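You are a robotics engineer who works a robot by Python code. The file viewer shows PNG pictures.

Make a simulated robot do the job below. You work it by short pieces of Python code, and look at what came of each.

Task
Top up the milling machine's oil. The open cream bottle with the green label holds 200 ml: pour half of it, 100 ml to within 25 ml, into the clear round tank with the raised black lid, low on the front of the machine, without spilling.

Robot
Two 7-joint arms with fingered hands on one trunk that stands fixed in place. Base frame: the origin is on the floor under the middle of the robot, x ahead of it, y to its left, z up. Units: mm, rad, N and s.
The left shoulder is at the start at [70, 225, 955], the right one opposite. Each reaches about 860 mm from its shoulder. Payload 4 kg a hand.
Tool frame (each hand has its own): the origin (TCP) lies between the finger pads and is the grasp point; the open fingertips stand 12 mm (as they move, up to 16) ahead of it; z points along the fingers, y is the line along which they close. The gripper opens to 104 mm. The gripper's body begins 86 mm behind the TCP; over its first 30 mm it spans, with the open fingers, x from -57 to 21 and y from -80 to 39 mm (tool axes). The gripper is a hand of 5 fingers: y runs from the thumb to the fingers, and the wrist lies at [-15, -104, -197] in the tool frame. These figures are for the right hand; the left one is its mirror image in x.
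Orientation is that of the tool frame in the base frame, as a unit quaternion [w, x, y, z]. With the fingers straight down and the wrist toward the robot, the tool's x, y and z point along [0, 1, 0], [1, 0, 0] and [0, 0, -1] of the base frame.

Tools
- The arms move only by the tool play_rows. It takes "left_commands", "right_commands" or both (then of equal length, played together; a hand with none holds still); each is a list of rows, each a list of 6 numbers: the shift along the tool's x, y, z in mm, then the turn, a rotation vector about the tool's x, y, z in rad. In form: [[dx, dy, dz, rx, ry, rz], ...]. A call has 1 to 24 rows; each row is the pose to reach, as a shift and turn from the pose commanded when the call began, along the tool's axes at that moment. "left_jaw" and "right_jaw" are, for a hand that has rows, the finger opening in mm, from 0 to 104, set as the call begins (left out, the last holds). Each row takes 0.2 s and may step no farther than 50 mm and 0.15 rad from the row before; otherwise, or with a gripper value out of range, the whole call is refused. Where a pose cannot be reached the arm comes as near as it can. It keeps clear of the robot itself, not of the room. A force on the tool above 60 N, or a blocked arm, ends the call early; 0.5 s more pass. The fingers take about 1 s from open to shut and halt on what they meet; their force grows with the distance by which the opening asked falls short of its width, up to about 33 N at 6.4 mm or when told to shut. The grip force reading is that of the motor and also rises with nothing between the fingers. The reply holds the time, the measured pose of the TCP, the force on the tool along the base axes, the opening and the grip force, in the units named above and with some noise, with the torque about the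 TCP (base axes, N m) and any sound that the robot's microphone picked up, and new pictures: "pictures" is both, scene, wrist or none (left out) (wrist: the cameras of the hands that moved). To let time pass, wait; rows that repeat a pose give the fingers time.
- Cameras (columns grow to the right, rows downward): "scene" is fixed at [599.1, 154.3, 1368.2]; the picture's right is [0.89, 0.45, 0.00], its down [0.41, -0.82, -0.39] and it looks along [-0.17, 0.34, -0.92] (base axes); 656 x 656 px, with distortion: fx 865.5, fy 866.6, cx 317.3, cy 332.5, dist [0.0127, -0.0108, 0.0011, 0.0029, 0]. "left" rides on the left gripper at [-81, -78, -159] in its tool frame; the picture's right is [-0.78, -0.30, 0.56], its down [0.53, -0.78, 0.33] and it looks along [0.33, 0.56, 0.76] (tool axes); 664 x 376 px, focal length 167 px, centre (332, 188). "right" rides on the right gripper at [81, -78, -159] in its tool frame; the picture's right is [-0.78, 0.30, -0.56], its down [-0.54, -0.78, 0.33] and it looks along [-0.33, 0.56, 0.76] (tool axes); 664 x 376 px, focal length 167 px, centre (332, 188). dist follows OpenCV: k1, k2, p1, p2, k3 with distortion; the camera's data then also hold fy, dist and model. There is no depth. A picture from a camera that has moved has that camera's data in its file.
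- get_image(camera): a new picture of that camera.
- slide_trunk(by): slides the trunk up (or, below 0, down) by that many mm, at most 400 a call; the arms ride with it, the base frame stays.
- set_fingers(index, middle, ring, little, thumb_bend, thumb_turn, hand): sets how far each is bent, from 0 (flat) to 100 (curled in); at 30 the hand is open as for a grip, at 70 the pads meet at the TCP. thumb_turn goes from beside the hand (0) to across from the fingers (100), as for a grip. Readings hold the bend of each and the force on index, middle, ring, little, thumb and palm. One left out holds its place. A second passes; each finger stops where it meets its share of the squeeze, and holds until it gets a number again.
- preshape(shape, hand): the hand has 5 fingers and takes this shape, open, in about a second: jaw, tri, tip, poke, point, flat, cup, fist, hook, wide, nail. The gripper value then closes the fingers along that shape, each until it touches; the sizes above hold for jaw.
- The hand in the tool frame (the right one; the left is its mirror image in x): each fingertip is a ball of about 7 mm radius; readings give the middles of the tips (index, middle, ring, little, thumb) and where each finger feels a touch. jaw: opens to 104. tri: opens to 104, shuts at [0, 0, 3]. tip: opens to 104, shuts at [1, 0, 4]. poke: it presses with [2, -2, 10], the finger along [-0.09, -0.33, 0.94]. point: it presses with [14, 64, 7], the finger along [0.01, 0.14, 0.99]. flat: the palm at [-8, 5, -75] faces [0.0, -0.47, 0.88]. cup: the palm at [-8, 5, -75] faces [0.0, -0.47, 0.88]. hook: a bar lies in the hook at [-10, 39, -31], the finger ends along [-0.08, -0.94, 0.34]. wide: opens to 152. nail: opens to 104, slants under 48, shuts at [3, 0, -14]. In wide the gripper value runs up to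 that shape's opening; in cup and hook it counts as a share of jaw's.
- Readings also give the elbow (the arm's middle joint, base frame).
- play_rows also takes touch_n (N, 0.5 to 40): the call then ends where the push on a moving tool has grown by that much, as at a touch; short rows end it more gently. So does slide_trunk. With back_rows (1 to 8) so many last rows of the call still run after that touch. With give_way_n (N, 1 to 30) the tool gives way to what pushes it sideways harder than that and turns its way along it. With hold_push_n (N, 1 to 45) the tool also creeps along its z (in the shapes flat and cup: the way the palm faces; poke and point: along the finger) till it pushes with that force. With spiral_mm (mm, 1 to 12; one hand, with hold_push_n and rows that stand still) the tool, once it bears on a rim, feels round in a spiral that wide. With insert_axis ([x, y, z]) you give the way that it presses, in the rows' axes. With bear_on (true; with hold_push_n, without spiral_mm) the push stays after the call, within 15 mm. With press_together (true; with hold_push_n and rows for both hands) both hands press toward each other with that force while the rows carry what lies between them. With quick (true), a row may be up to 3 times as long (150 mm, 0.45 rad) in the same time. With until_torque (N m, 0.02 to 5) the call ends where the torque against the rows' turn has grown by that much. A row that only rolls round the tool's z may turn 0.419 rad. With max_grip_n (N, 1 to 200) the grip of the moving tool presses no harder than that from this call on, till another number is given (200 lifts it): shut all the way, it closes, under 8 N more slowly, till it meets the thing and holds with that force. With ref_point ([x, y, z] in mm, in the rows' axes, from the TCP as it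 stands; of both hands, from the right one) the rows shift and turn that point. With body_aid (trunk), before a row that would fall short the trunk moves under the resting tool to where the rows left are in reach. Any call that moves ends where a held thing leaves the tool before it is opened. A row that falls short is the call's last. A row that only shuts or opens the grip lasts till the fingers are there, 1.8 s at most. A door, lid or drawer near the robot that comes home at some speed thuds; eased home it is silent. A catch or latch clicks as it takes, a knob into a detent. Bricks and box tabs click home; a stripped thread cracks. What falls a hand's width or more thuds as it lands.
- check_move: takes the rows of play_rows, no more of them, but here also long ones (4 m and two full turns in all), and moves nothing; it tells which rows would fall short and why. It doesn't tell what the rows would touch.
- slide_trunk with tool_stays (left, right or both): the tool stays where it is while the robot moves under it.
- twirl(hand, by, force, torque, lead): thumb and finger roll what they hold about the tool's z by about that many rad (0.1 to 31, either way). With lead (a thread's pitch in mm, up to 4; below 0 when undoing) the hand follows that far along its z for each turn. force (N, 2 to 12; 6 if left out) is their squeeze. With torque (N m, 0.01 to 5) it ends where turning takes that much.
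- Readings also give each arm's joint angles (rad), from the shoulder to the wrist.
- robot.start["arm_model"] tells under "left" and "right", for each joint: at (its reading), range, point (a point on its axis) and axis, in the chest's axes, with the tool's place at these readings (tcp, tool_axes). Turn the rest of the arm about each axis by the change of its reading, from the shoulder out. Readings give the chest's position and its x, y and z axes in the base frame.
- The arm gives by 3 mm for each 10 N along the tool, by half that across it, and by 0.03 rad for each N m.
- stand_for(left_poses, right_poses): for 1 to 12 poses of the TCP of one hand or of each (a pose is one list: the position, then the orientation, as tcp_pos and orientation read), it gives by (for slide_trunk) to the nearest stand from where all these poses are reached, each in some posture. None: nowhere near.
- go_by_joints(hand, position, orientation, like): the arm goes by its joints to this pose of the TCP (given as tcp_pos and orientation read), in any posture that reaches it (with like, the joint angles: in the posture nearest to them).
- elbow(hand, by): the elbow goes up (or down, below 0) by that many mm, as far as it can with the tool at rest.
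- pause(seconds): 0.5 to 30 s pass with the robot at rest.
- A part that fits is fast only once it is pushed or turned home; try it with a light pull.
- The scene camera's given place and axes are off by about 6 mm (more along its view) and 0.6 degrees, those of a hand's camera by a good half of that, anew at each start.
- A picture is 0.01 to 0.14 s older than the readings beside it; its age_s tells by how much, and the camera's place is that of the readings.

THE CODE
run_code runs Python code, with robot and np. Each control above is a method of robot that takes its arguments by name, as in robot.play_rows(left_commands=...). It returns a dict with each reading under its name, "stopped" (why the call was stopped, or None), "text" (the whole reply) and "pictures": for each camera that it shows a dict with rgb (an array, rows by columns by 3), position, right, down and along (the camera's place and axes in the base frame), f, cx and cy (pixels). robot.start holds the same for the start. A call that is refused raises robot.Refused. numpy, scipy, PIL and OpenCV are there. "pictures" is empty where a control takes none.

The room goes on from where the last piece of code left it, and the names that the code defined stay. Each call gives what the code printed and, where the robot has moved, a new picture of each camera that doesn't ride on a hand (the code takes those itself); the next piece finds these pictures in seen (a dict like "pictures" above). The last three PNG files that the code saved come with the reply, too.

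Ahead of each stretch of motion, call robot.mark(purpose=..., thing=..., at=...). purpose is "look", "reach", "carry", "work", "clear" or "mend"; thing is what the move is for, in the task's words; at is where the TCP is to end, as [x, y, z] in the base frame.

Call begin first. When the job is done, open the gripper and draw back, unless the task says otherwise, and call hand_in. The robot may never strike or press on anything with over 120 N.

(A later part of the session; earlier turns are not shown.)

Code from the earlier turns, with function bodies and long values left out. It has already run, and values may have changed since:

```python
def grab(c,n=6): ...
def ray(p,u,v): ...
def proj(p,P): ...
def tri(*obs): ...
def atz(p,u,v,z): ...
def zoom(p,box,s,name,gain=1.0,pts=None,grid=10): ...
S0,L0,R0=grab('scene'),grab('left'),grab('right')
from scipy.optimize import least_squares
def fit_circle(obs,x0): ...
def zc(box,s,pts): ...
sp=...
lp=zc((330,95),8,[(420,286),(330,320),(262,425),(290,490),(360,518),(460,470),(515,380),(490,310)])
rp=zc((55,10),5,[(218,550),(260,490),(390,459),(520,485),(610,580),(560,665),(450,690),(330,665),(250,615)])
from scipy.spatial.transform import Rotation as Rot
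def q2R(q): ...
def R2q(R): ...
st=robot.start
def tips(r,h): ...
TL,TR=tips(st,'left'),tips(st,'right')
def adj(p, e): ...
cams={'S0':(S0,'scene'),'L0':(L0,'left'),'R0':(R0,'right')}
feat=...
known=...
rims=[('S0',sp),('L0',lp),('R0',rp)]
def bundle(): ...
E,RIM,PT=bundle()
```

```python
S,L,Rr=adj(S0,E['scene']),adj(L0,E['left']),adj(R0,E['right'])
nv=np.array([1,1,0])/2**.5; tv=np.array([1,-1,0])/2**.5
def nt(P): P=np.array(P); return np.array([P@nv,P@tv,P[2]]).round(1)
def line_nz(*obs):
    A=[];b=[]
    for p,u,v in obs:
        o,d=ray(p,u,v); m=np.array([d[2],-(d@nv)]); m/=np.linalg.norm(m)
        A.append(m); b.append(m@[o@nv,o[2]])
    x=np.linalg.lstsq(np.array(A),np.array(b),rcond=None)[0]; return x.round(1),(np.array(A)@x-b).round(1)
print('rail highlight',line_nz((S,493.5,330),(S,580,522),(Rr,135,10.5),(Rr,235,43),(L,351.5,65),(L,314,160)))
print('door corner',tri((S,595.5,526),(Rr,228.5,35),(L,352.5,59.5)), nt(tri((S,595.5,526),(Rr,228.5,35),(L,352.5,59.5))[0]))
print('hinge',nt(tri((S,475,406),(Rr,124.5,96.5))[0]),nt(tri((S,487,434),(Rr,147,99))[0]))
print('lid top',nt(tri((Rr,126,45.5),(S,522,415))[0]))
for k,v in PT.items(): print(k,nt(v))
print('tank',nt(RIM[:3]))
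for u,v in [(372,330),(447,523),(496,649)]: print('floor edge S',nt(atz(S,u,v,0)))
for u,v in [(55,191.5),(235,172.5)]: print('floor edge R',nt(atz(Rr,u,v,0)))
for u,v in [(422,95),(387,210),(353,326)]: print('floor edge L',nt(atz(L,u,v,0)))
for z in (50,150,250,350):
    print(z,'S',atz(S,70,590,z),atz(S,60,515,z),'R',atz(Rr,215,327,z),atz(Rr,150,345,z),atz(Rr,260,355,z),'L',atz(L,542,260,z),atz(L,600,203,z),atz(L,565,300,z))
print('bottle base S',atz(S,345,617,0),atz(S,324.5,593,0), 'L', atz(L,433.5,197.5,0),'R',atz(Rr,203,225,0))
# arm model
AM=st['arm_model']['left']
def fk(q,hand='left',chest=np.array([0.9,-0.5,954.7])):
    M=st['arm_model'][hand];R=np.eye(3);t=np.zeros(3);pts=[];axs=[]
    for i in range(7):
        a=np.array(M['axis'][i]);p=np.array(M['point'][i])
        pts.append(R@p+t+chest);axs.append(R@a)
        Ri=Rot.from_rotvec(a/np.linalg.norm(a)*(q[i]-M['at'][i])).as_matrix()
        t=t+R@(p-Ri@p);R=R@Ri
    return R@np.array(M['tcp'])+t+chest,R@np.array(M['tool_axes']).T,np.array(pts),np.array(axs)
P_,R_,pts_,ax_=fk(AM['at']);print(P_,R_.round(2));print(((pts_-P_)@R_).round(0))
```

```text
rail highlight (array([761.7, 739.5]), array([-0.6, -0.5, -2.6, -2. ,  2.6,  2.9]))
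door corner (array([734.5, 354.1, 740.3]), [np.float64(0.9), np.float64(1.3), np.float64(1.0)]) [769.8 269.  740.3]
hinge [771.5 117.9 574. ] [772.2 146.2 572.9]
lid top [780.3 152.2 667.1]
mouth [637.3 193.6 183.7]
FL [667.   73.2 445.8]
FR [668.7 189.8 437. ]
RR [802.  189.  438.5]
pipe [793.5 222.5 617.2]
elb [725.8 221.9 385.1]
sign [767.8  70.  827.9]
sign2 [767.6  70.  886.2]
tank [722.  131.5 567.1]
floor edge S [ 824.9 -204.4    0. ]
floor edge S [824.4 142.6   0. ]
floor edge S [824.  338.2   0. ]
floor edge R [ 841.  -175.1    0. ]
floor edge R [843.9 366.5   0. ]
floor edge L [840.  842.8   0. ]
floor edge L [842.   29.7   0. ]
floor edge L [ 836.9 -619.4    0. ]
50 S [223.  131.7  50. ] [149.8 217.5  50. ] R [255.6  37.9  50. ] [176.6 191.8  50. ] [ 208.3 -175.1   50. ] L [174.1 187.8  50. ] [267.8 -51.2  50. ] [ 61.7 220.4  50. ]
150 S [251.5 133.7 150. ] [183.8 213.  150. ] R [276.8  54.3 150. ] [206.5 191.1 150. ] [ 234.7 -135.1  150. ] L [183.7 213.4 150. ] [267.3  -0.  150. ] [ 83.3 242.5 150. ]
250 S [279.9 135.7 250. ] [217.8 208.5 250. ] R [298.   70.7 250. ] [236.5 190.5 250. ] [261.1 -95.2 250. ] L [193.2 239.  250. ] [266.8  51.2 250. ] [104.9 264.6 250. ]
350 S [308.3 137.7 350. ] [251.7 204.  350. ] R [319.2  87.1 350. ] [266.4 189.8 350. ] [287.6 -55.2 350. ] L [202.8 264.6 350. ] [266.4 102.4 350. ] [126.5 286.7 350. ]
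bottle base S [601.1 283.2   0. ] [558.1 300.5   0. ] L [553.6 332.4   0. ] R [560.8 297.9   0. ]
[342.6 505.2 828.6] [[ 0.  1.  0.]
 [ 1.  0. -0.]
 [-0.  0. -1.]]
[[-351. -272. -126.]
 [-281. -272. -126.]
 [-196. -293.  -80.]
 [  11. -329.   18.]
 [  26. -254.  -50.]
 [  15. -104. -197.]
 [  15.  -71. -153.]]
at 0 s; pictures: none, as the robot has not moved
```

```python
def Rup(a,pitch=0):
    a=np.radians(a);z=np.array([np.cos(a),np.sin(a),0]);x=np.array([0,0,-1.]);y=np.cross(z,x)
    R=np.stack([x,y,z],1)
    return Rot.from_rotvec(y*np.radians(pitch)).as_matrix()@R
def tiltR(daz,th):
    d=np.array([np.cos(np.radians(daz)),np.sin(np.radians(daz)),0])
    return Rot.from_rotvec(np.cross([0,0,1],d)*np.radians(th)).as_matrix()
rng=np.array(AM['range'])
def ik(P,R,q0,dz=0,w=0.02):
    ch=np.array([0.9,-0.5,954.7+dz])
    def res(q):
        p,r,_,_=fk(q,chest=ch)
        return np.concatenate([(p-P)/100,Rot.from_matrix(r@R.T).as_rotvec()*2,w*(q-q0)])
    r=least_squares(res,np.clip(q0,rng[:,0]+.01,rng[:,1]-.01),bounds=(rng[:,0],rng[:,1]))
    p,rr,pts,_=fk(r.x,chest=ch)
    return r.x,np.linalg.norm(p-P),pts
def interp(P0,R0,P1,R1,n):
    rv=Rot.from_matrix(R0.T@R1).as_rotvec()
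    return [(P0+(P1-P0)*s,R0@Rot.from_rotvec(rv*s).as_matrix()) for s in np.arange(1,n+1)/n]
def follow(q,path,dz):
    for P,R in path: q,e,pts=ik(P,R,q,dz)
    print('q',q.round(2),'err',round(e,1),'elbow',pts[3].round(),'wrist',pts[5].round())
    return q
B=np.array([588,314,88.])
for a in (-20,-35,-45):
    print('az',a)
    q=np.array(AM['at']);dz=-400
    P0=np.array([342,506,828+dz]);Rs=q2R(st['left_orientation'])
    q=follow(q,interp(P0,Rs,B,Rup(a),12),dz)
    print(robot.stand_for(left_poses=[list(B)+R2q(Rup(a))])['text'])
    for dz2 in (-200,):
        Pu=np.array([490,330,560.])
        q1=follow(q,interp(B+[0,0,dz2-dz],Rup(a),Pu,Rup(a),8),dz2)
        for daz in (45,30):
            d=np.array([np.cos(np.radians(daz)),np.sin(np.radians(daz)),0])
            Pp=np.array([604,417,612])-108*d
            q2=follow(q1,interp(Pu,Rup(a),Pp,tiltR(daz,90)@Rup(a),10),dz2)
r=robot.get_image(camera='left');print(r.keys());print(r['text'])
```

```text
az -20
q [ 0.26 -0.34  0.97  1.09  2.   -0.67 -1.03] err 0.0 elbow [164. 130. 252.] wrist [367. 283.  73.]
by: -400.0
q [-0.13 -0.4   0.56  2.3   0.62 -0.57  0.75] err 0.0 elbow [ 47. 105. 447.] wrist [269. 299. 545.]
q [ 1.55 -0.38  1.43  1.9  -1.19 -2.01  0.96] err 0.0 elbow [384. 119. 750.] wrist [422. 425. 790.]
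q [ 1.5  -0.33  1.29  1.75 -1.4  -2.01  0.74] err 0.0 elbow [389. 136. 738.] wrist [456. 428. 819.]
az -35
q [ 0.21 -0.16  0.82  1.03  1.85 -0.77 -0.75] err 0.0 elbow [154. 186. 237.] wrist [367. 342.  73.]
by: -400.0
q [-0.05 -0.28  0.72  2.23  0.99 -0.88  0.57] err 0.0 elbow [ 69. 147. 433.] wrist [269. 358. 545.]
q [ 0.45  0.5   0.43  1.94  1.1  -2.01  2.55] err 0.0 elbow [212. 389. 505.] wrist [393. 455. 749.]
q [ 0.55  0.86  0.13  1.76  1.36 -2.01  2.43] err 0.0 elbow [199. 476. 583.] wrist [430. 472. 790.]
az -45
q [ 0.23 -0.04  0.75  0.93  1.81 -0.89 -0.65] err 0.0 elbow [159. 226. 236.] wrist [375. 380.  73.]
by: -400.0
q [-0.11 -0.05  0.67  2.15  1.19 -0.89  0.61] err 0.0 elbow [ 50. 220. 425.] wrist [277. 396. 545.]
q [ 0.44  0.33  0.6   1.94  1.07 -2.01  2.41] err 0.0 elbow [217. 342. 483.] wrist [378. 469. 716.]
q [ 0.47  0.73  0.32  1.76  1.36 -2.01  2.36] err 0.0 elbow [197. 450. 549.] wrist [416. 497. 764.]
dict_keys(['stopped', 'text', 'taken', 'pictures'])
taken
at 0 s; pictures: scene
```

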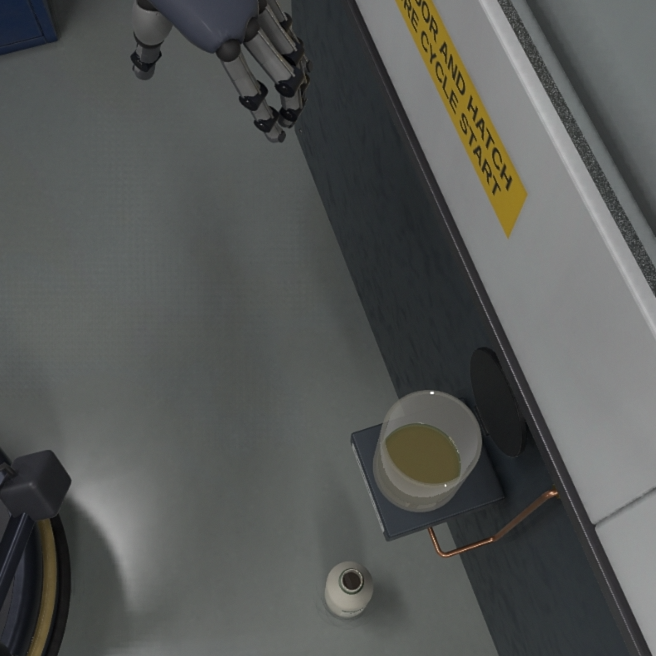

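```python
def rows_from(P0,R0,path):
    return [list(map(float,np.concatenate([R0.T@(P-P0),Rot.from_matrix(R0.T@R).as_rotvec()]))) for P,R in path]
Ps=np.array(st['left_tcp_pos']);Rs=q2R(st['left_orientation'])
for a in (-35,-45):
  for dz2 in (0,-100,-200):
    daz=45
    d=np.array([np.cos(np.radians(daz)),np.sin(np.radians(daz)),0])
    Ra=Rup(a)
    path=[(B+[0,0,460]-130*Ra[:,2],Ra),(B+[0,0,400],Ra),(np.array([500,315,560]),Ra),(np.array([520,335,560-dz2]),tiltR(daz,30)@Ra),(np.array([604,417,612-dz2])-108*d,tiltR(daz,80)@Ra),(np.array([604,417,612-dz2])-108*d,tiltR(daz,100)@Ra)]
    r=robot.check_move(left_commands=rows_from(Ps,Rs,path))
    print(a,dz2,r['text'])
print(r)
```

```text
-35 0 every row is in reach
left fingertips at the last pose, as now bent (base frame): [[519.0, 342.0, 555.0], [508.0, 330.0, 557.0], [493.0, 321.0, 560.0], [471.0, 324.0, 568.0], [543.0, 339.0, 670.0]]
-35 -100 every row is in reach
left fingertips at the last pose, as now bent (base frame): [[519.0, 342.0, 655.0], [508.0, 330.0, 657.0], [493.0, 321.0, 660.0], [471.0, 324.0, 668.0], [543.0, 339.0, 770.0]]
-35 -200 every row is in reach
left fingertips at the last pose, as now bent (base frame): [[519.0, 342.0, 755.0], [508.0, 330.0, 757.0], [493.0, 321.0, 760.0], [471.0, 324.0, 768.0], [543.0, 339.0, 870.0]]
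-45 0 every row is in reach
left fingertips at the last pose, as now bent (base frame): [[527.0, 335.0, 555.0], [515.0, 322.0, 557.0], [500.0, 313.0, 559.0], [477.0, 317.0, 564.0], [536.0, 346.0, 671.0]]
-45 -100 every row is in reach
left fingertips at the last pose, as now bent (base frame): [[527.0, 335.0, 655.0], [515.0, 322.0, 657.0], [500.0, 313.0, 659.0], [477.0, 317.0, 664.0], [536.0, 346.0, 771.0]]
-45 -200 every row is in reach
left fingertips at the last pose, as now bent (base frame): [[527.0, 335.0, 755.0], [515.0, 322.0, 757.0], [500.0, 313.0, 759.0], [477.0, 317.0, 764.0], [536.0, 346.0, 871.0]]
{'stopped': None, 'text': 'every row is in reach\nleft fingertips at the last pose, as now bent (base frame): [[527.0, 335.0, 755.0], [515.0, 322.0, 757.0], [500.0, 313.0, 759.0], [477.0, 317.0, 764.0], [536.0, 346.0, 871.0]]', 'every row is in reach': '', 'left fingertips at the last pose, as now bent (base frame)': [[527.0, 335.0, 755.0], [515.0, 322.0, 757.0], [500.0, 313.0, 759.0], [477.0, 317.0, 764.0], [536.0, 346.0, 871.0]], 'pictures': {}}
at 0 s; pictures: scene
```

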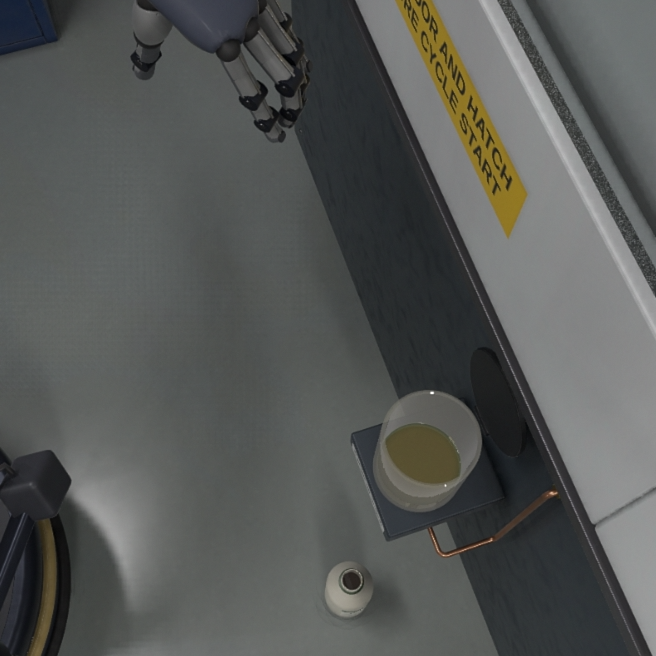

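```python
robot.mark(purpose="reach",thing="the open cream bottle with the green label",at=[588,314,88])
r=robot.slide_trunk(by=-400);print(r['text'])
r1=r
S1,L1,R1=grab('scene'),grab('left'),grab('right')
zoom(L1,(0,0,664,376),2,'a.png',1.4,grid=40)
zoom(R1,(0,0,664,376),2,'b.png',1.4,grid=40)
```

```text
time: 5.4
left_tcp_pos: [342.1, 507.3, 428.5]
left_orientation: [0.0, 0.707, 0.707, 0.0]
left_ft_force: [-0.6, 0.5, -0.1]
left_torque: [0.0, 0.03, -0.01]
left_finger_gap: 103.3
left_finger_force: 0.1
left_shape: jaw
left_bend: [30.0, 30.0, 30.0, 30.0, 30.0, 97.0]
left_finger forces: [0.1, 0.0, 0.1, 0.1, 0.0, 0.1]
left_fingertips: [[-6.1, 57.2, 2.4], [11.2, 58.7, 3.3], [28.2, 60.2, 0.2], [42.9, 57.0, -19.8], [-0.3, -58.6, 1.6]]
left_joint angles: [-0.429, 1.023, 1.138, 2.124, 1.356, -1.702, 0.047]
left_elbow: [13.7, 517.0, 411.6]
right_tcp_pos: [527.9, 102.3, 392.1]
right_orientation: [0.0, 0.707, 0.707, 0.0]
right_ft_force: [0.2, 0.7, -0.5]
right_torque: [0.0, 0.02, 0.0]
right_finger_gap: 103.5
right_finger_force: 0.1
right_shape: jaw
right_bend: [30.0, 30.0, 30.0, 30.0, 30.0, 97.0]
right_finger forces: [0.1, 0.0, 0.0, 0.1, 0.0, 0.0]
right_fingertips: [[6.1, 58.4, 2.5], [-10.7, 59.1, 4.3], [-27.5, 58.8, 0.1], [-43.1, 56.9, -18.8], [-0.5, -58.9, 1.4]]
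right_joint angles: [1.785, 0.044, -1.703, 1.609, -2.011, 1.449, -1.52]
right_elbow: [393.2, -219.2, 625.9]
trunk travel left (down, up): [-50.0, 890.0]
chest position: [0.7, -0.8, 558.2]
chest axes: [[1.0, 0.0, -0.0001], [0.0, 1.0, -0.0002], [0.0001, 0.0002, 1.0]]
at 5 s; pictures: scene, a.png, b.png
```

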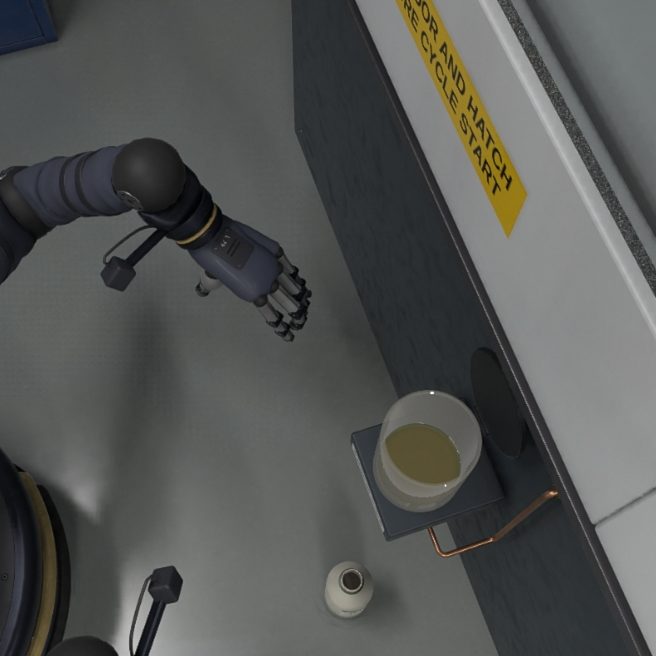

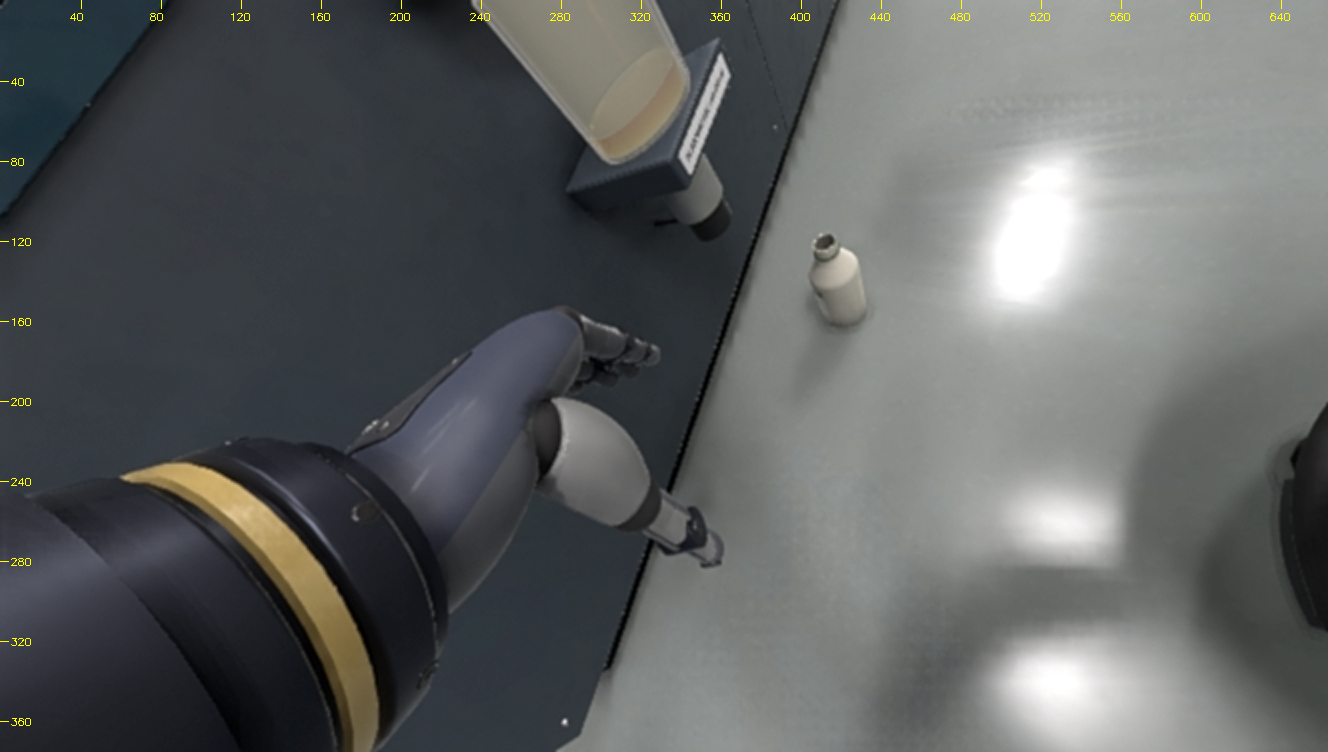

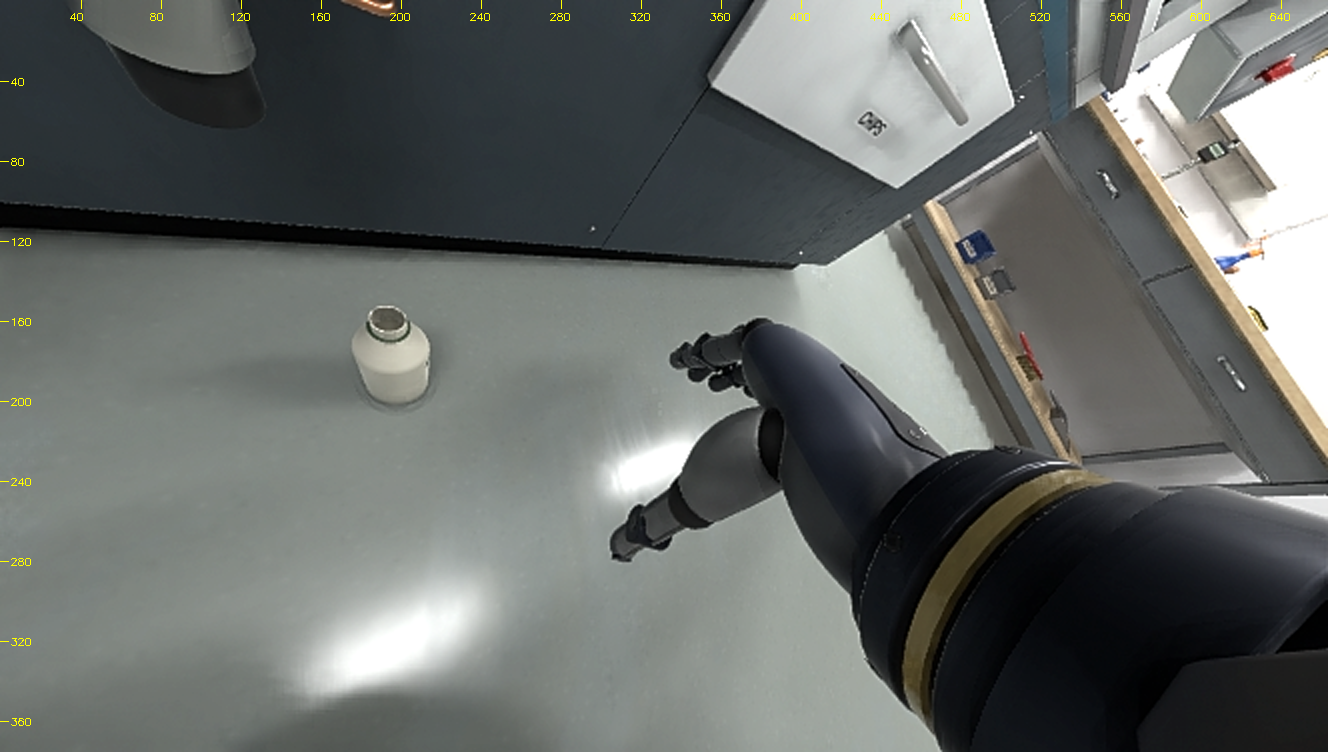

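```python
zoom(L1,(390,105,450,175),12,'a.png',1.4)
zoom(R1,(165,140,225,210),12,'b.png',1.4)
zoom(L1,(225,0,385,130),6,'c.png',1.6)
```

```text
at 5 s; pictures: a.png, b.png, c.png
```

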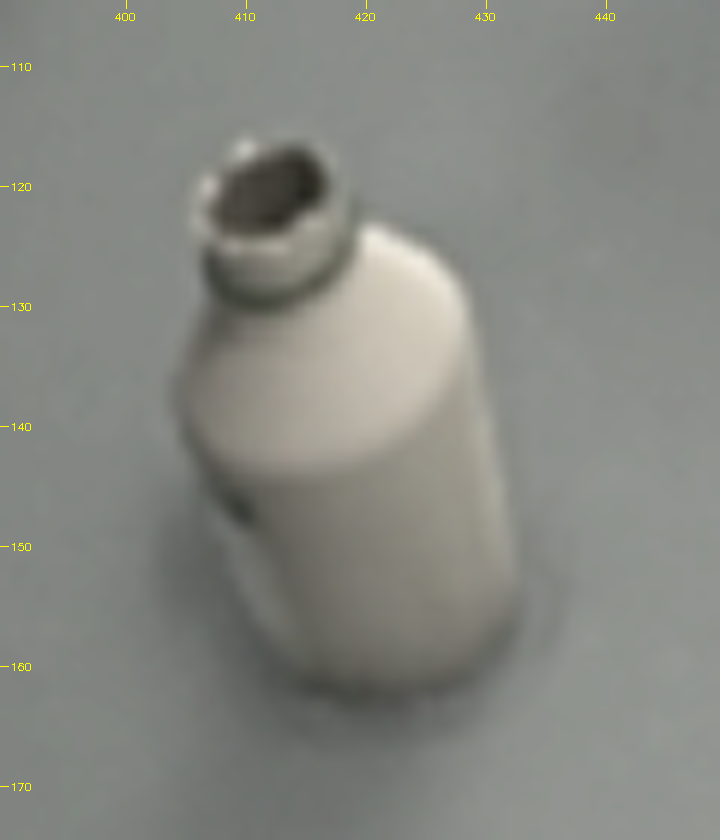

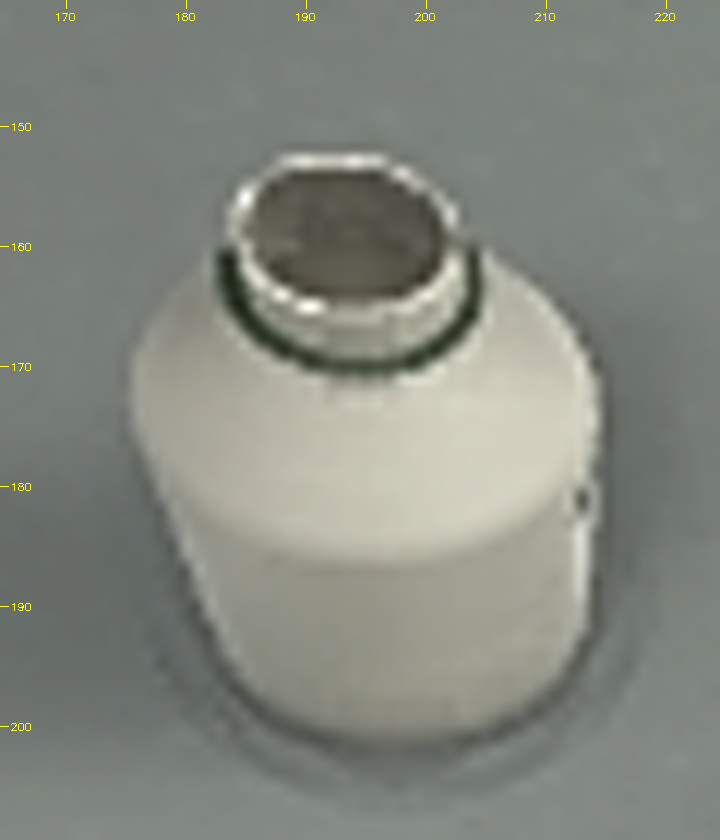

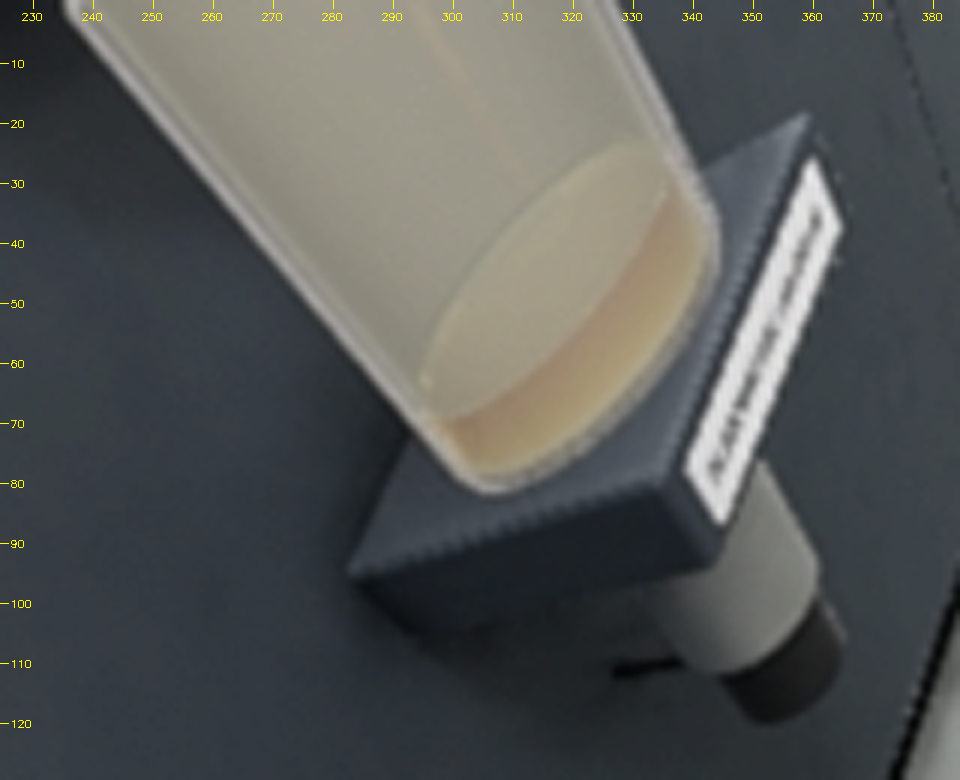

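```python
cams['L1']=(L1,'left');cams['R1']=(R1,'right')
feat['mouth']+=[('L1',411.9,120.3),('R1',193.2,159)]
feat['FL']+=[('L1',334.5,79.5)];feat['FR']+=[('L1',358.8,18.5)]
feat['RL']=[('L1',282.5,95),('L0',365,175.5),('S0',461,397)]
E,RIM,PT=bundle()
S,L,Rr=adj(S0,E['scene']),adj(L1,E['left']),adj(R1,E['right'])
def circ(c,r,z,n=60):
    t=np.linspace(0,2*np.pi,n,endpoint=False);return np.stack([c[0]+r*np.cos(t),c[1]+r*np.sin(t),z+0*t],1)
m=PT['mouth']
def bottle_pts(c,prof): return np.concatenate([circ(c,r,z) for r,z in prof])
prof=[(35,0),(35,125),(16,m[2])]
zoom(L1,(390,105,450,175),12,'a.png',1.4,pts=proj(L,bottle_pts(m,prof)))
zoom(R1,(165,140,225,210),12,'b.png',1.4,pts=proj(Rr,bottle_pts(m,prof)))
zoom(S0,(310,550,390,630),10,'c.png',1.4,pts=proj(S,bottle_pts(m,prof)))
```

```text
rms 0.55 cams [[ 2.6 -6.6 -1.   0.6 10.6  0.1]
 [ 0.7  1.2  2.7  1.2  2.1  1.3]
 [ 0.4  0.2 -4.7  0.1 -2.6  1.3]]
rim [602.  416.8 570.5  47.7] [1.7 1.3 2.6 0.4]
mouth [586.1 312.7 190.6] [2.1 1.4 3.5]
FL [522.4 419.2 449.2] [1.8 1.3 2. ]
FR [604.7 337.2 449.3] [2.  1.4 2.1]
RR [698.2 432.1 443.9] [2.9 2.7 6.7]
pipe [716.  403.  620.4] [2.5 1.6 2.9]
elb [667.8 355.5 391.2] [2.8 2.4 8.4]
sign [591.3 492.8 828.9] [1.7 1.5 1.9]
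sign2 [591.2 492.7 886.9] [1.8 1.5 1.7]
RL [613.6 512.  450.6] [2.2 1.6 2.1]
at 5 s; pictures: a.png, b.png, c.png
```

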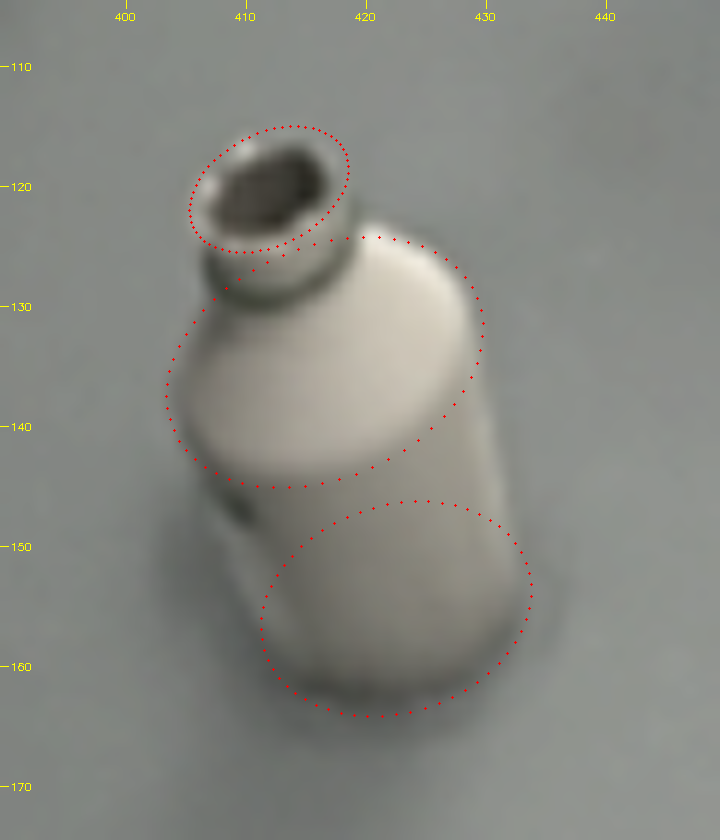

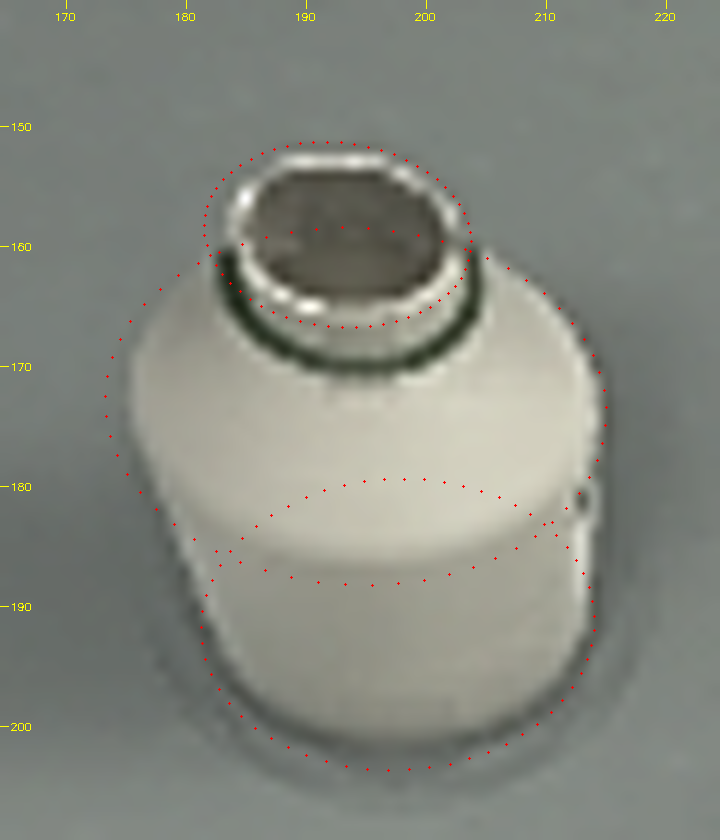

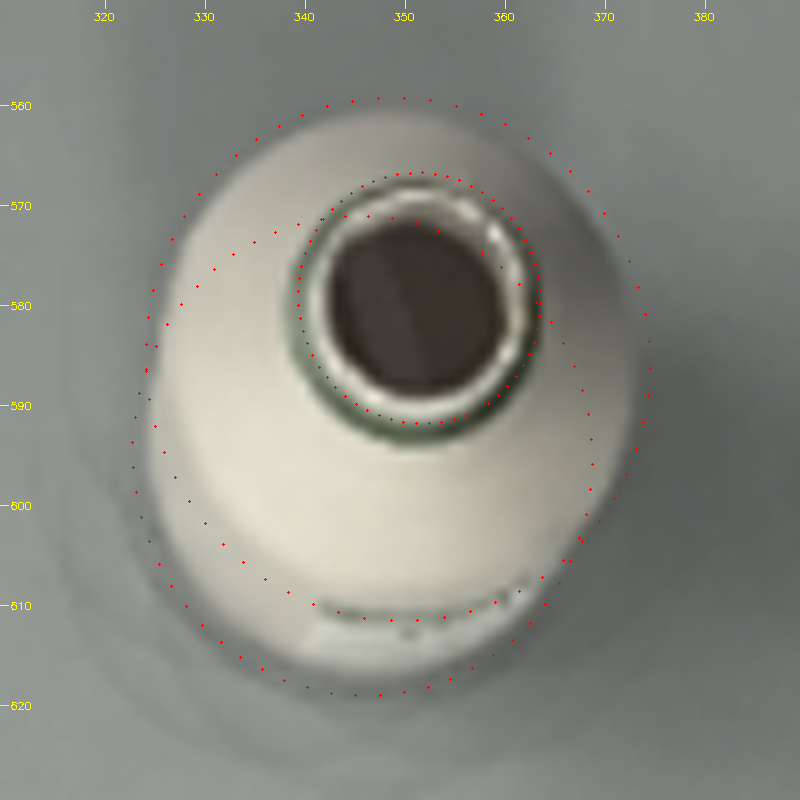

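```python
CP=np.array([342.0,506.8,428.1]);CR=q2R([0,.70711,.70711,0])
def ease(n,k=0.25):
    # trapezoid speed
    t=np.linspace(0,1,1001);v=np.minimum(1,np.minimum(t,1-t)/k);s=np.cumsum(v);s/=s[-1]
    return np.interp(np.arange(1,n+1)/n,t,s)
def slerp(R0,R1,s): return R0@Rot.from_rotvec(Rot.from_matrix(R0.T@R1).as_rotvec()*s).as_matrix()
def steps(path):
    pp=[(CP,CR)]+path
    return max(np.linalg.norm(b[0]-a[0]) for a,b in zip(pp,pp[1:])).round(1),max(Rot.from_matrix(a[1].T@b[1]).magnitude() for a,b in zip(pp,pp[1:])).round(3)
def show(r,keys=('time','left_tcp_pos','left_orientation','left_ft_force','left_torque','left_finger_gap','left_finger_force','left_finger forces','left_joint angles','left_elbow','chest position')):
    print('stopped',r['stopped'])
    for l in r['text'].split('\n'):
        if not l.startswith('right_') and not l.startswith('chest axes'): print(l)
def play(path,**kw):
    global CP,CR,last
    r=robot.play_rows(left_commands=rows_from(CP,CR,path),**kw);last=r
    if r['stopped']: CP,CR=np.array(r['left_tcp_pos']),q2R(r['left_orientation'])
    else: CP,CR=path[-1]
    return r
def chk(path): print(steps(path),robot.check_move(left_commands=rows_from(CP,CR,path))['text'])
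AZ=-40;RG=Rup(AZ)
BC=np.array([586.2,312.6,0]);GZ=94
PG=BC+[0,0,GZ]+8*RG[:,2]
PPRE=PG-115*RG[:,2]+[0,0,18]
def bez(ps,s):
    ps=[np.array(p,float) for p in ps]
    while len(ps)>1: ps=[a+(b-a)*s for a,b in zip(ps,ps[1:])]
    return ps[0]
path=[(bez([CP,PPRE-90*RG[:,2]+[0,0,50],PPRE],s),slerp(CR,RG,s)) for s in ease(18)]
chk(path)
t=robot.check_move(left_commands=rows_from(CP,CR,path+[(PG,RG)]))['text'];print(t)
if t.startswith('every row'):
    robot.mark(purpose="reach",thing="the open cream bottle with the green label",at=[float(v) for v in PG.round()])
    r=play(path);show(r);print(CP,R2q(CR))
    S2,L2,R2=grab('scene'),grab('left'),grab('right')
    zoom(L2,(0,0,664,376),2,'a.png',1.4,grid=40)
    zoom(R2,(0,0,664,376),2,'b.png',1.4,grid=40)
```

```text
Traceback (most recent call last):
  File "code12", line 31, in <module>
    chk(path)
    ~~~^^^^^^
  File "code12", line 21, in chk
    def chk(path): print(steps(path),robot.check_move(left_commands=rows_from(CP,CR,path))['text'])
                         ~~~~~^^^^^^
  File "code12", line 10, in steps
    return max(np.linalg.norm(b[0]-a[0]) for a,b in zip(pp,pp[1:])).round(1),max(Rot.from_matrix(a[1].T@b[1]).magnitude() for a,b in zip(pp,pp[1:])).round(3)
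                                                                             ^^^^^^^^^^^^^^^^^^^^^^^^^^^^^^^^^^^^^^^^^^^^^^^^^^^^^^^^^^^^^^^^^^^^^^^^^^^^^
AttributeError: 'float' object has no attribute 'round'
at 5 s; pictures: none, as the robot has not moved
```

```python
def steps(path):
    pp=[(CP,CR)]+path
    return round(float(max(np.linalg.norm(b[0]-a[0]) for a,b in zip(pp,pp[1:]))),1),round(float(max(Rot.from_matrix(a[1].T@b[1]).magnitude() for a,b in zip(pp,pp[1:]))),3)
chk(path)
t=robot.check_move(left_commands=rows_from(CP,CR,path+[(PG,RG)]))['text'];print(t)
if t.startswith('every row'):
    robot.mark(purpose="reach",thing="the open cream bottle with the green label",at=[float(v) for v in PG.round()])
    r=play(path);show(r);print(CP,R2q(CR))
    S2,L2,R2=grab('scene'),grab('left'),grab('right')
    zoom(L2,(0,0,664,376),2,'a.png',1.4,grid=40)
    zoom(R2,(0,0,664,376),2,'b.png',1.4,grid=40)
```

```text
(36.8, 0.13) left hand would fall short: row 14 (row 14: the arm would meet the robot's body; short by 16.0 mm and 0.105 rad; another posture of the arm reaches the last pose; with body_aid the robot looks for a place from which the rows are in reach)
left fingertips at the last pose, as now bent (base frame): [[544.0, 423.0, 119.0], [545.0, 423.0, 102.0], [542.0, 426.0, 85.0], [526.0, 436.0, 70.0], [468.0, 334.0, 113.0]]
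left hand would fall short: row 14, 19 (row 14: the arm would meet the robot's body; short by 16.0 mm and 0.105 rad; another posture of the arm reaches the last pose; with body_aid the robot looks for a place from which the rows are in reach)
left fingertips at the last pose, as now bent (base frame): [[632.0, 349.0, 101.0], [633.0, 349.0, 84.0], [631.0, 352.0, 67.0], [614.0, 362.0, 52.0], [556.0, 260.0, 95.0]]
at 5 s; pictures: scene
```

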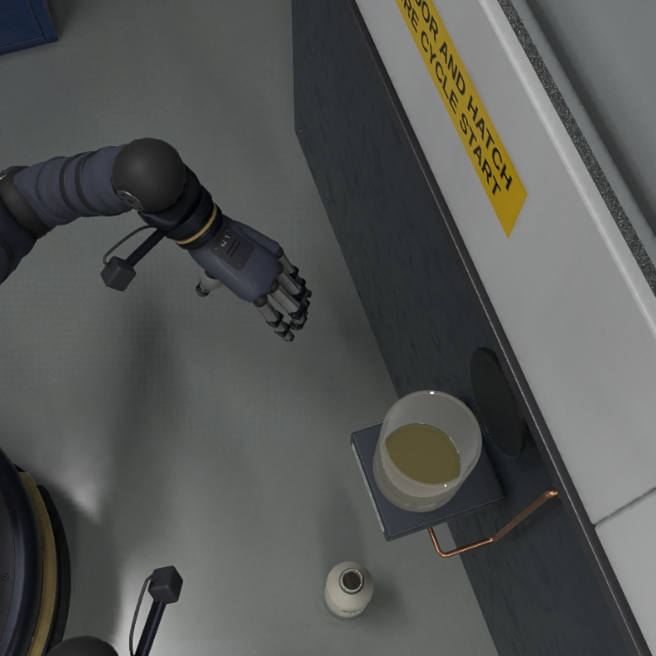

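```python
def ck(path):
    t=robot.check_move(left_commands=rows_from(CP,CR,path))['text'].split('\n')[0];return t[:230]
for az in (-25,-32,-40,-50,-60):
  for pitch in (0,8):
    for back,up in ((100,20),(90,50)):
        RG=Rup(az,pitch);zh=Rup(az)[:,2]
        PG=BC+[0,0,GZ]+8*zh;PPRE=PG-back*zh+[0,0,up]
        path=[(bez([CP,PPRE-30*zh+[0,0,90],PPRE],s),slerp(CR,RG,s)) for s in ease(18)]
        path2=[(PPRE+(PG-PPRE)*s,RG) for s in (.25,.5,.75,1)]
        print(az,pitch,back,up,RG[:,2].round(2),ck(path+path2))
```

```text
-25 0 100 20 [ 0.91 -0.42  0.  ] every row is in reach
-25 0 90 50 [ 0.91 -0.42  0.  ] every row is in reach
-25 8 100 20 [ 0.9  -0.42 -0.14] every row is in reach
-25 8 90 50 [ 0.9  -0.42 -0.14] left hand would fall short: row 14, 16, 17, 18, 19, 20, 21, 22 (row 14: the arm would meet the robot's body; short by 16.0 mm and 0.122 rad; another posture of the arm reaches the last pose; with body_aid the robot looks for a pla
-32 0 100 20 [ 0.85 -0.53  0.  ] every row is in reach
-32 0 90 50 [ 0.85 -0.53  0.  ] every row is in reach
-32 8 100 20 [ 0.84 -0.52 -0.14] every row is in reach
-32 8 90 50 [ 0.84 -0.52 -0.14] every row is in reach
-40 0 100 20 [ 0.77 -0.64  0.  ] left hand would fall short: row 14, 19, 20, 21, 22 (row 14: the arm would meet the robot's body; short by 18.0 mm and 0.122 rad; another posture of the arm reaches the last pose; with body_aid the robot looks for a place from whic
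-40 0 90 50 [ 0.77 -0.64  0.  ] left hand would fall short: row 15, 20, 21, 22 (row 15: the arm would meet the robot's body; short by 12.0 mm and 0.087 rad; another posture of the arm reaches the last pose; with body_aid the robot looks for a place from which th
-40 8 100 20 [ 0.76 -0.64 -0.14] left hand would fall short: row 15, 22 (row 15: the arm would meet the robot's body; short by 6.0 mm and 0.035 rad; another posture of the arm reaches the last pose; with body_aid the robot looks for a place from which the rows ar
-40 8 90 50 [ 0.76 -0.64 -0.14] every row is in reach
-50 0 100 20 [ 0.64 -0.77  0.  ] left hand would fall short: row 17 (row 17: the arm would meet the robot's body; short by 5.0 mm and 0.035 rad; another posture of the arm reaches the last pose; with body_aid the robot looks for a place from which the rows are in
-50 0 90 50 [ 0.64 -0.77  0.  ] every row is in reach
-50 8 100 20 [ 0.64 -0.76 -0.14] every row is in reach
-50 8 90 50 [ 0.64 -0.76 -0.14] every row is in reach
-60 0 100 20 [ 0.5  -0.87  0.  ] every row is in reach
-60 0 90 50 [ 0.5  -0.87  0.  ] every row is in reach
-60 8 100 20 [ 0.5  -0.86 -0.14] every row is in reach
-60 8 90 50 [ 0.5  -0.86 -0.14] every row is in reach
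at 5 s; pictures: scene
```

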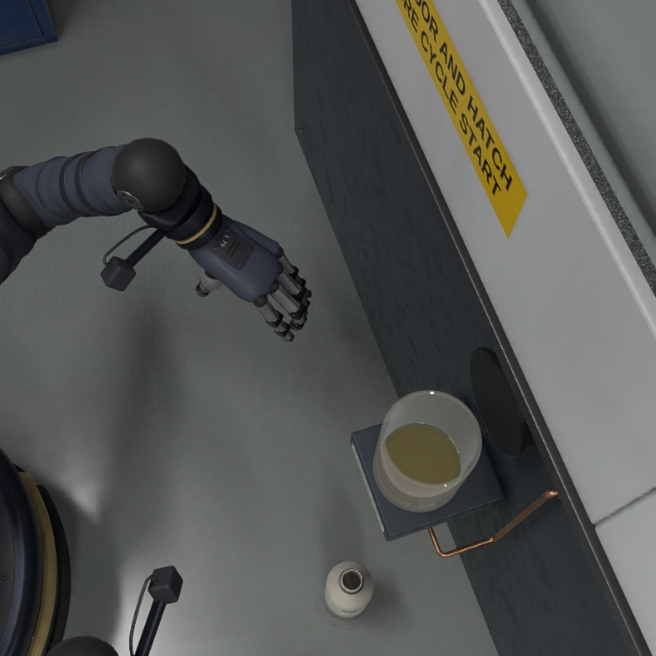

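```python
def ik_el(P,R,q0,dz,el,w=0.002):
    ch=np.array([0.9,-0.5,954.7+dz])
    def res(q):
        p,r,pts,_=fk(q,chest=ch)
        return np.concatenate([(p-P),Rot.from_matrix(r@R.T).as_rotvec()*200,0.02*(pts[3]-el),w*(q-q0)])
    r=least_squares(res,np.clip(q0,rng[:,0]+.01,rng[:,1]-.01),bounds=(rng[:,0],rng[:,1]))
    p,rr,pts,_=fk(r.x,chest=ch)
    return r.x,np.linalg.norm(p-P),pts
qnow=np.array(r1['left_joint angles']);dz=558.2-954.7
AZ=-45;RG=Rup(AZ);zh=RG[:,2]
PG=BC+[0,0,GZ]+8*zh;PPRE=PG-105*zh+[0,0,20]
q=qnow
for P,R in interp(CP,CR,PPRE,RG,8): q,e,pts=ik_el(P,R,q,dz,np.array([100,520,380]))
print(q.round(2),e,pts[3].round(),pts[5].round());qpre=q
for s in np.linspace(0,1,11):
    p,R,pts,_=fk(qnow+(qpre-qnow)*s,chest=np.array([0.9,-0.5,558.2]))
    print(p.round(),nt(p),'fingers',nt(p+R@[10,74,5]),'thumb',(p+R@[0,-60,2]).round(),'elbow',pts[3].round(),'wrist',pts[5].round())
q=follow(qpre,interp(PPRE,RG,PG,RG,4),dz)
PU=np.array([505,320,250.])
q=follow(q,interp(PG,RG,PU,RG,4),dz)
for dz2 in (0,-100,-200):
    print(dz2)
    q1=follow(q,interp(PU+[0,0,dz2-dz],RG,np.array([510,325,600.]),RG,6),dz2)
    q2=follow(q1,interp(np.array([510,325,600.]),RG,np.array([602,417,615])-108*nv,tiltR(45,92)@RG,10),dz2)
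```

```text
[-0.13  0.43  0.09  1.14  2.86 -0.63 -0.9 ] 0.051816827523035465 [ 51. 363. 259.] [304. 447.  99.]
[342. 506. 430.] [ 599.7 -115.5  430. ] fingers [659.2 -70.3 425. ] thumb [282. 506. 428.] elbow [ 13. 515. 413.] wrist [238. 521. 627.]
[360. 482. 401.] [595.3 -86.8 400.6] fingers [648.1 -33.9 397.3] thumb [300. 489. 396.] elbow [ 12. 505. 394.] wrist [253. 549. 586.]
[377. 459. 378.] [591.2 -58.1 378. ] fingers [639.5  -0.9 380.3] thumb [319. 469. 367.] elbow [ 13. 493. 375.] wrist [266. 571. 537.]
[395. 439. 360.] [590.2 -31.1 360.5] fingers [636.9  26.6 370.2] thumb [339. 448. 343.] elbow [ 14. 481. 358.] wrist [278. 585. 483.]
[415. 425. 345.] [593.9  -7.  344.9] fingers [642.4  47.5 361.6] thumb [360. 429. 322.] elbow [ 17. 467. 340.] wrist [289. 591. 426.]
[436. 416. 327.] [602.7  13.8 327.3] fingers [655.7  62.1 348.7] thumb [382. 413. 301.] elbow [ 20. 452. 324.] wrist [297. 587. 367.]
[457. 413. 304.] [615.1  31.7 303.8] fingers [674.3  71.7 326.2] thumb [405. 400. 277.] elbow [ 25. 436. 308.] wrist [303. 574. 307.]
[478. 411. 271.] [628.5  47.6 271.5] fingers [694.   78.3 290.6] thumb [428. 388. 248.] elbow [ 30. 419. 294.] wrist [307. 553. 249.]
[496. 407. 229.] [639.1  63.  228.6] fingers [709.8  84.4 240.6] thumb [449. 376. 211.] elbow [ 37. 401. 281.] wrist [309. 524. 194.]
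[510. 399. 175.] [642.7  79.1 175.5] fingers [716.4  91.7 177.3] thumb [466. 360. 166.] elbow [ 44. 382. 269.] wrist [308. 488. 144.]
[518. 381. 114.] [635.6  96.4 114. ] fingers [709.6 101.5 104. ] thumb [477. 337. 114.] elbow [ 51. 363. 259.] wrist [304. 447.  99.]
q [ 0.1   0.27  0.02  0.94  2.81 -0.6  -1.02] err 0.0 elbow [122. 314. 244.] wrist [379. 373.  79.]
q [-0.37  0.51  0.1   1.83  2.86 -0.14 -0.78] err 0.0 elbow [-15. 387. 284.] wrist [292. 386. 235.]
0
q [-0.31  0.44  0.09  1.65  2.84 -0.28 -0.83] err 0.0 elbow [ -2. 367. 666.] wrist [297. 391. 585.]
q [ 0.88  1.37 -1.52  1.67  2.69 -0.36  1.58] err 0.0 elbow [136. 544. 901.] wrist [378. 472. 720.]
-100
q [-0.39  0.63  0.12  1.96  2.86 -0.01 -0.66] err 0.0 elbow [-12. 421. 602.] wrist [297. 391. 585.]
q [ 2.    1.5  -2.46  1.85  2.45 -0.43  1.96] err 0.0 elbow [111. 552. 856.] wrist [378. 472. 720.]
-200
q [-0.45  0.91  0.21  2.19  2.86  0.25 -0.39] err 0.0 elbow [  2. 488. 568.] wrist [297. 391. 585.]
q [-1.02  1.53  0.93  1.94  2.11 -0.71  2.41] err 0.0 elbow [ 80. 555. 746.] wrist [378. 472. 720.]
at 5 s; pictures: none, as the robot has not moved
```

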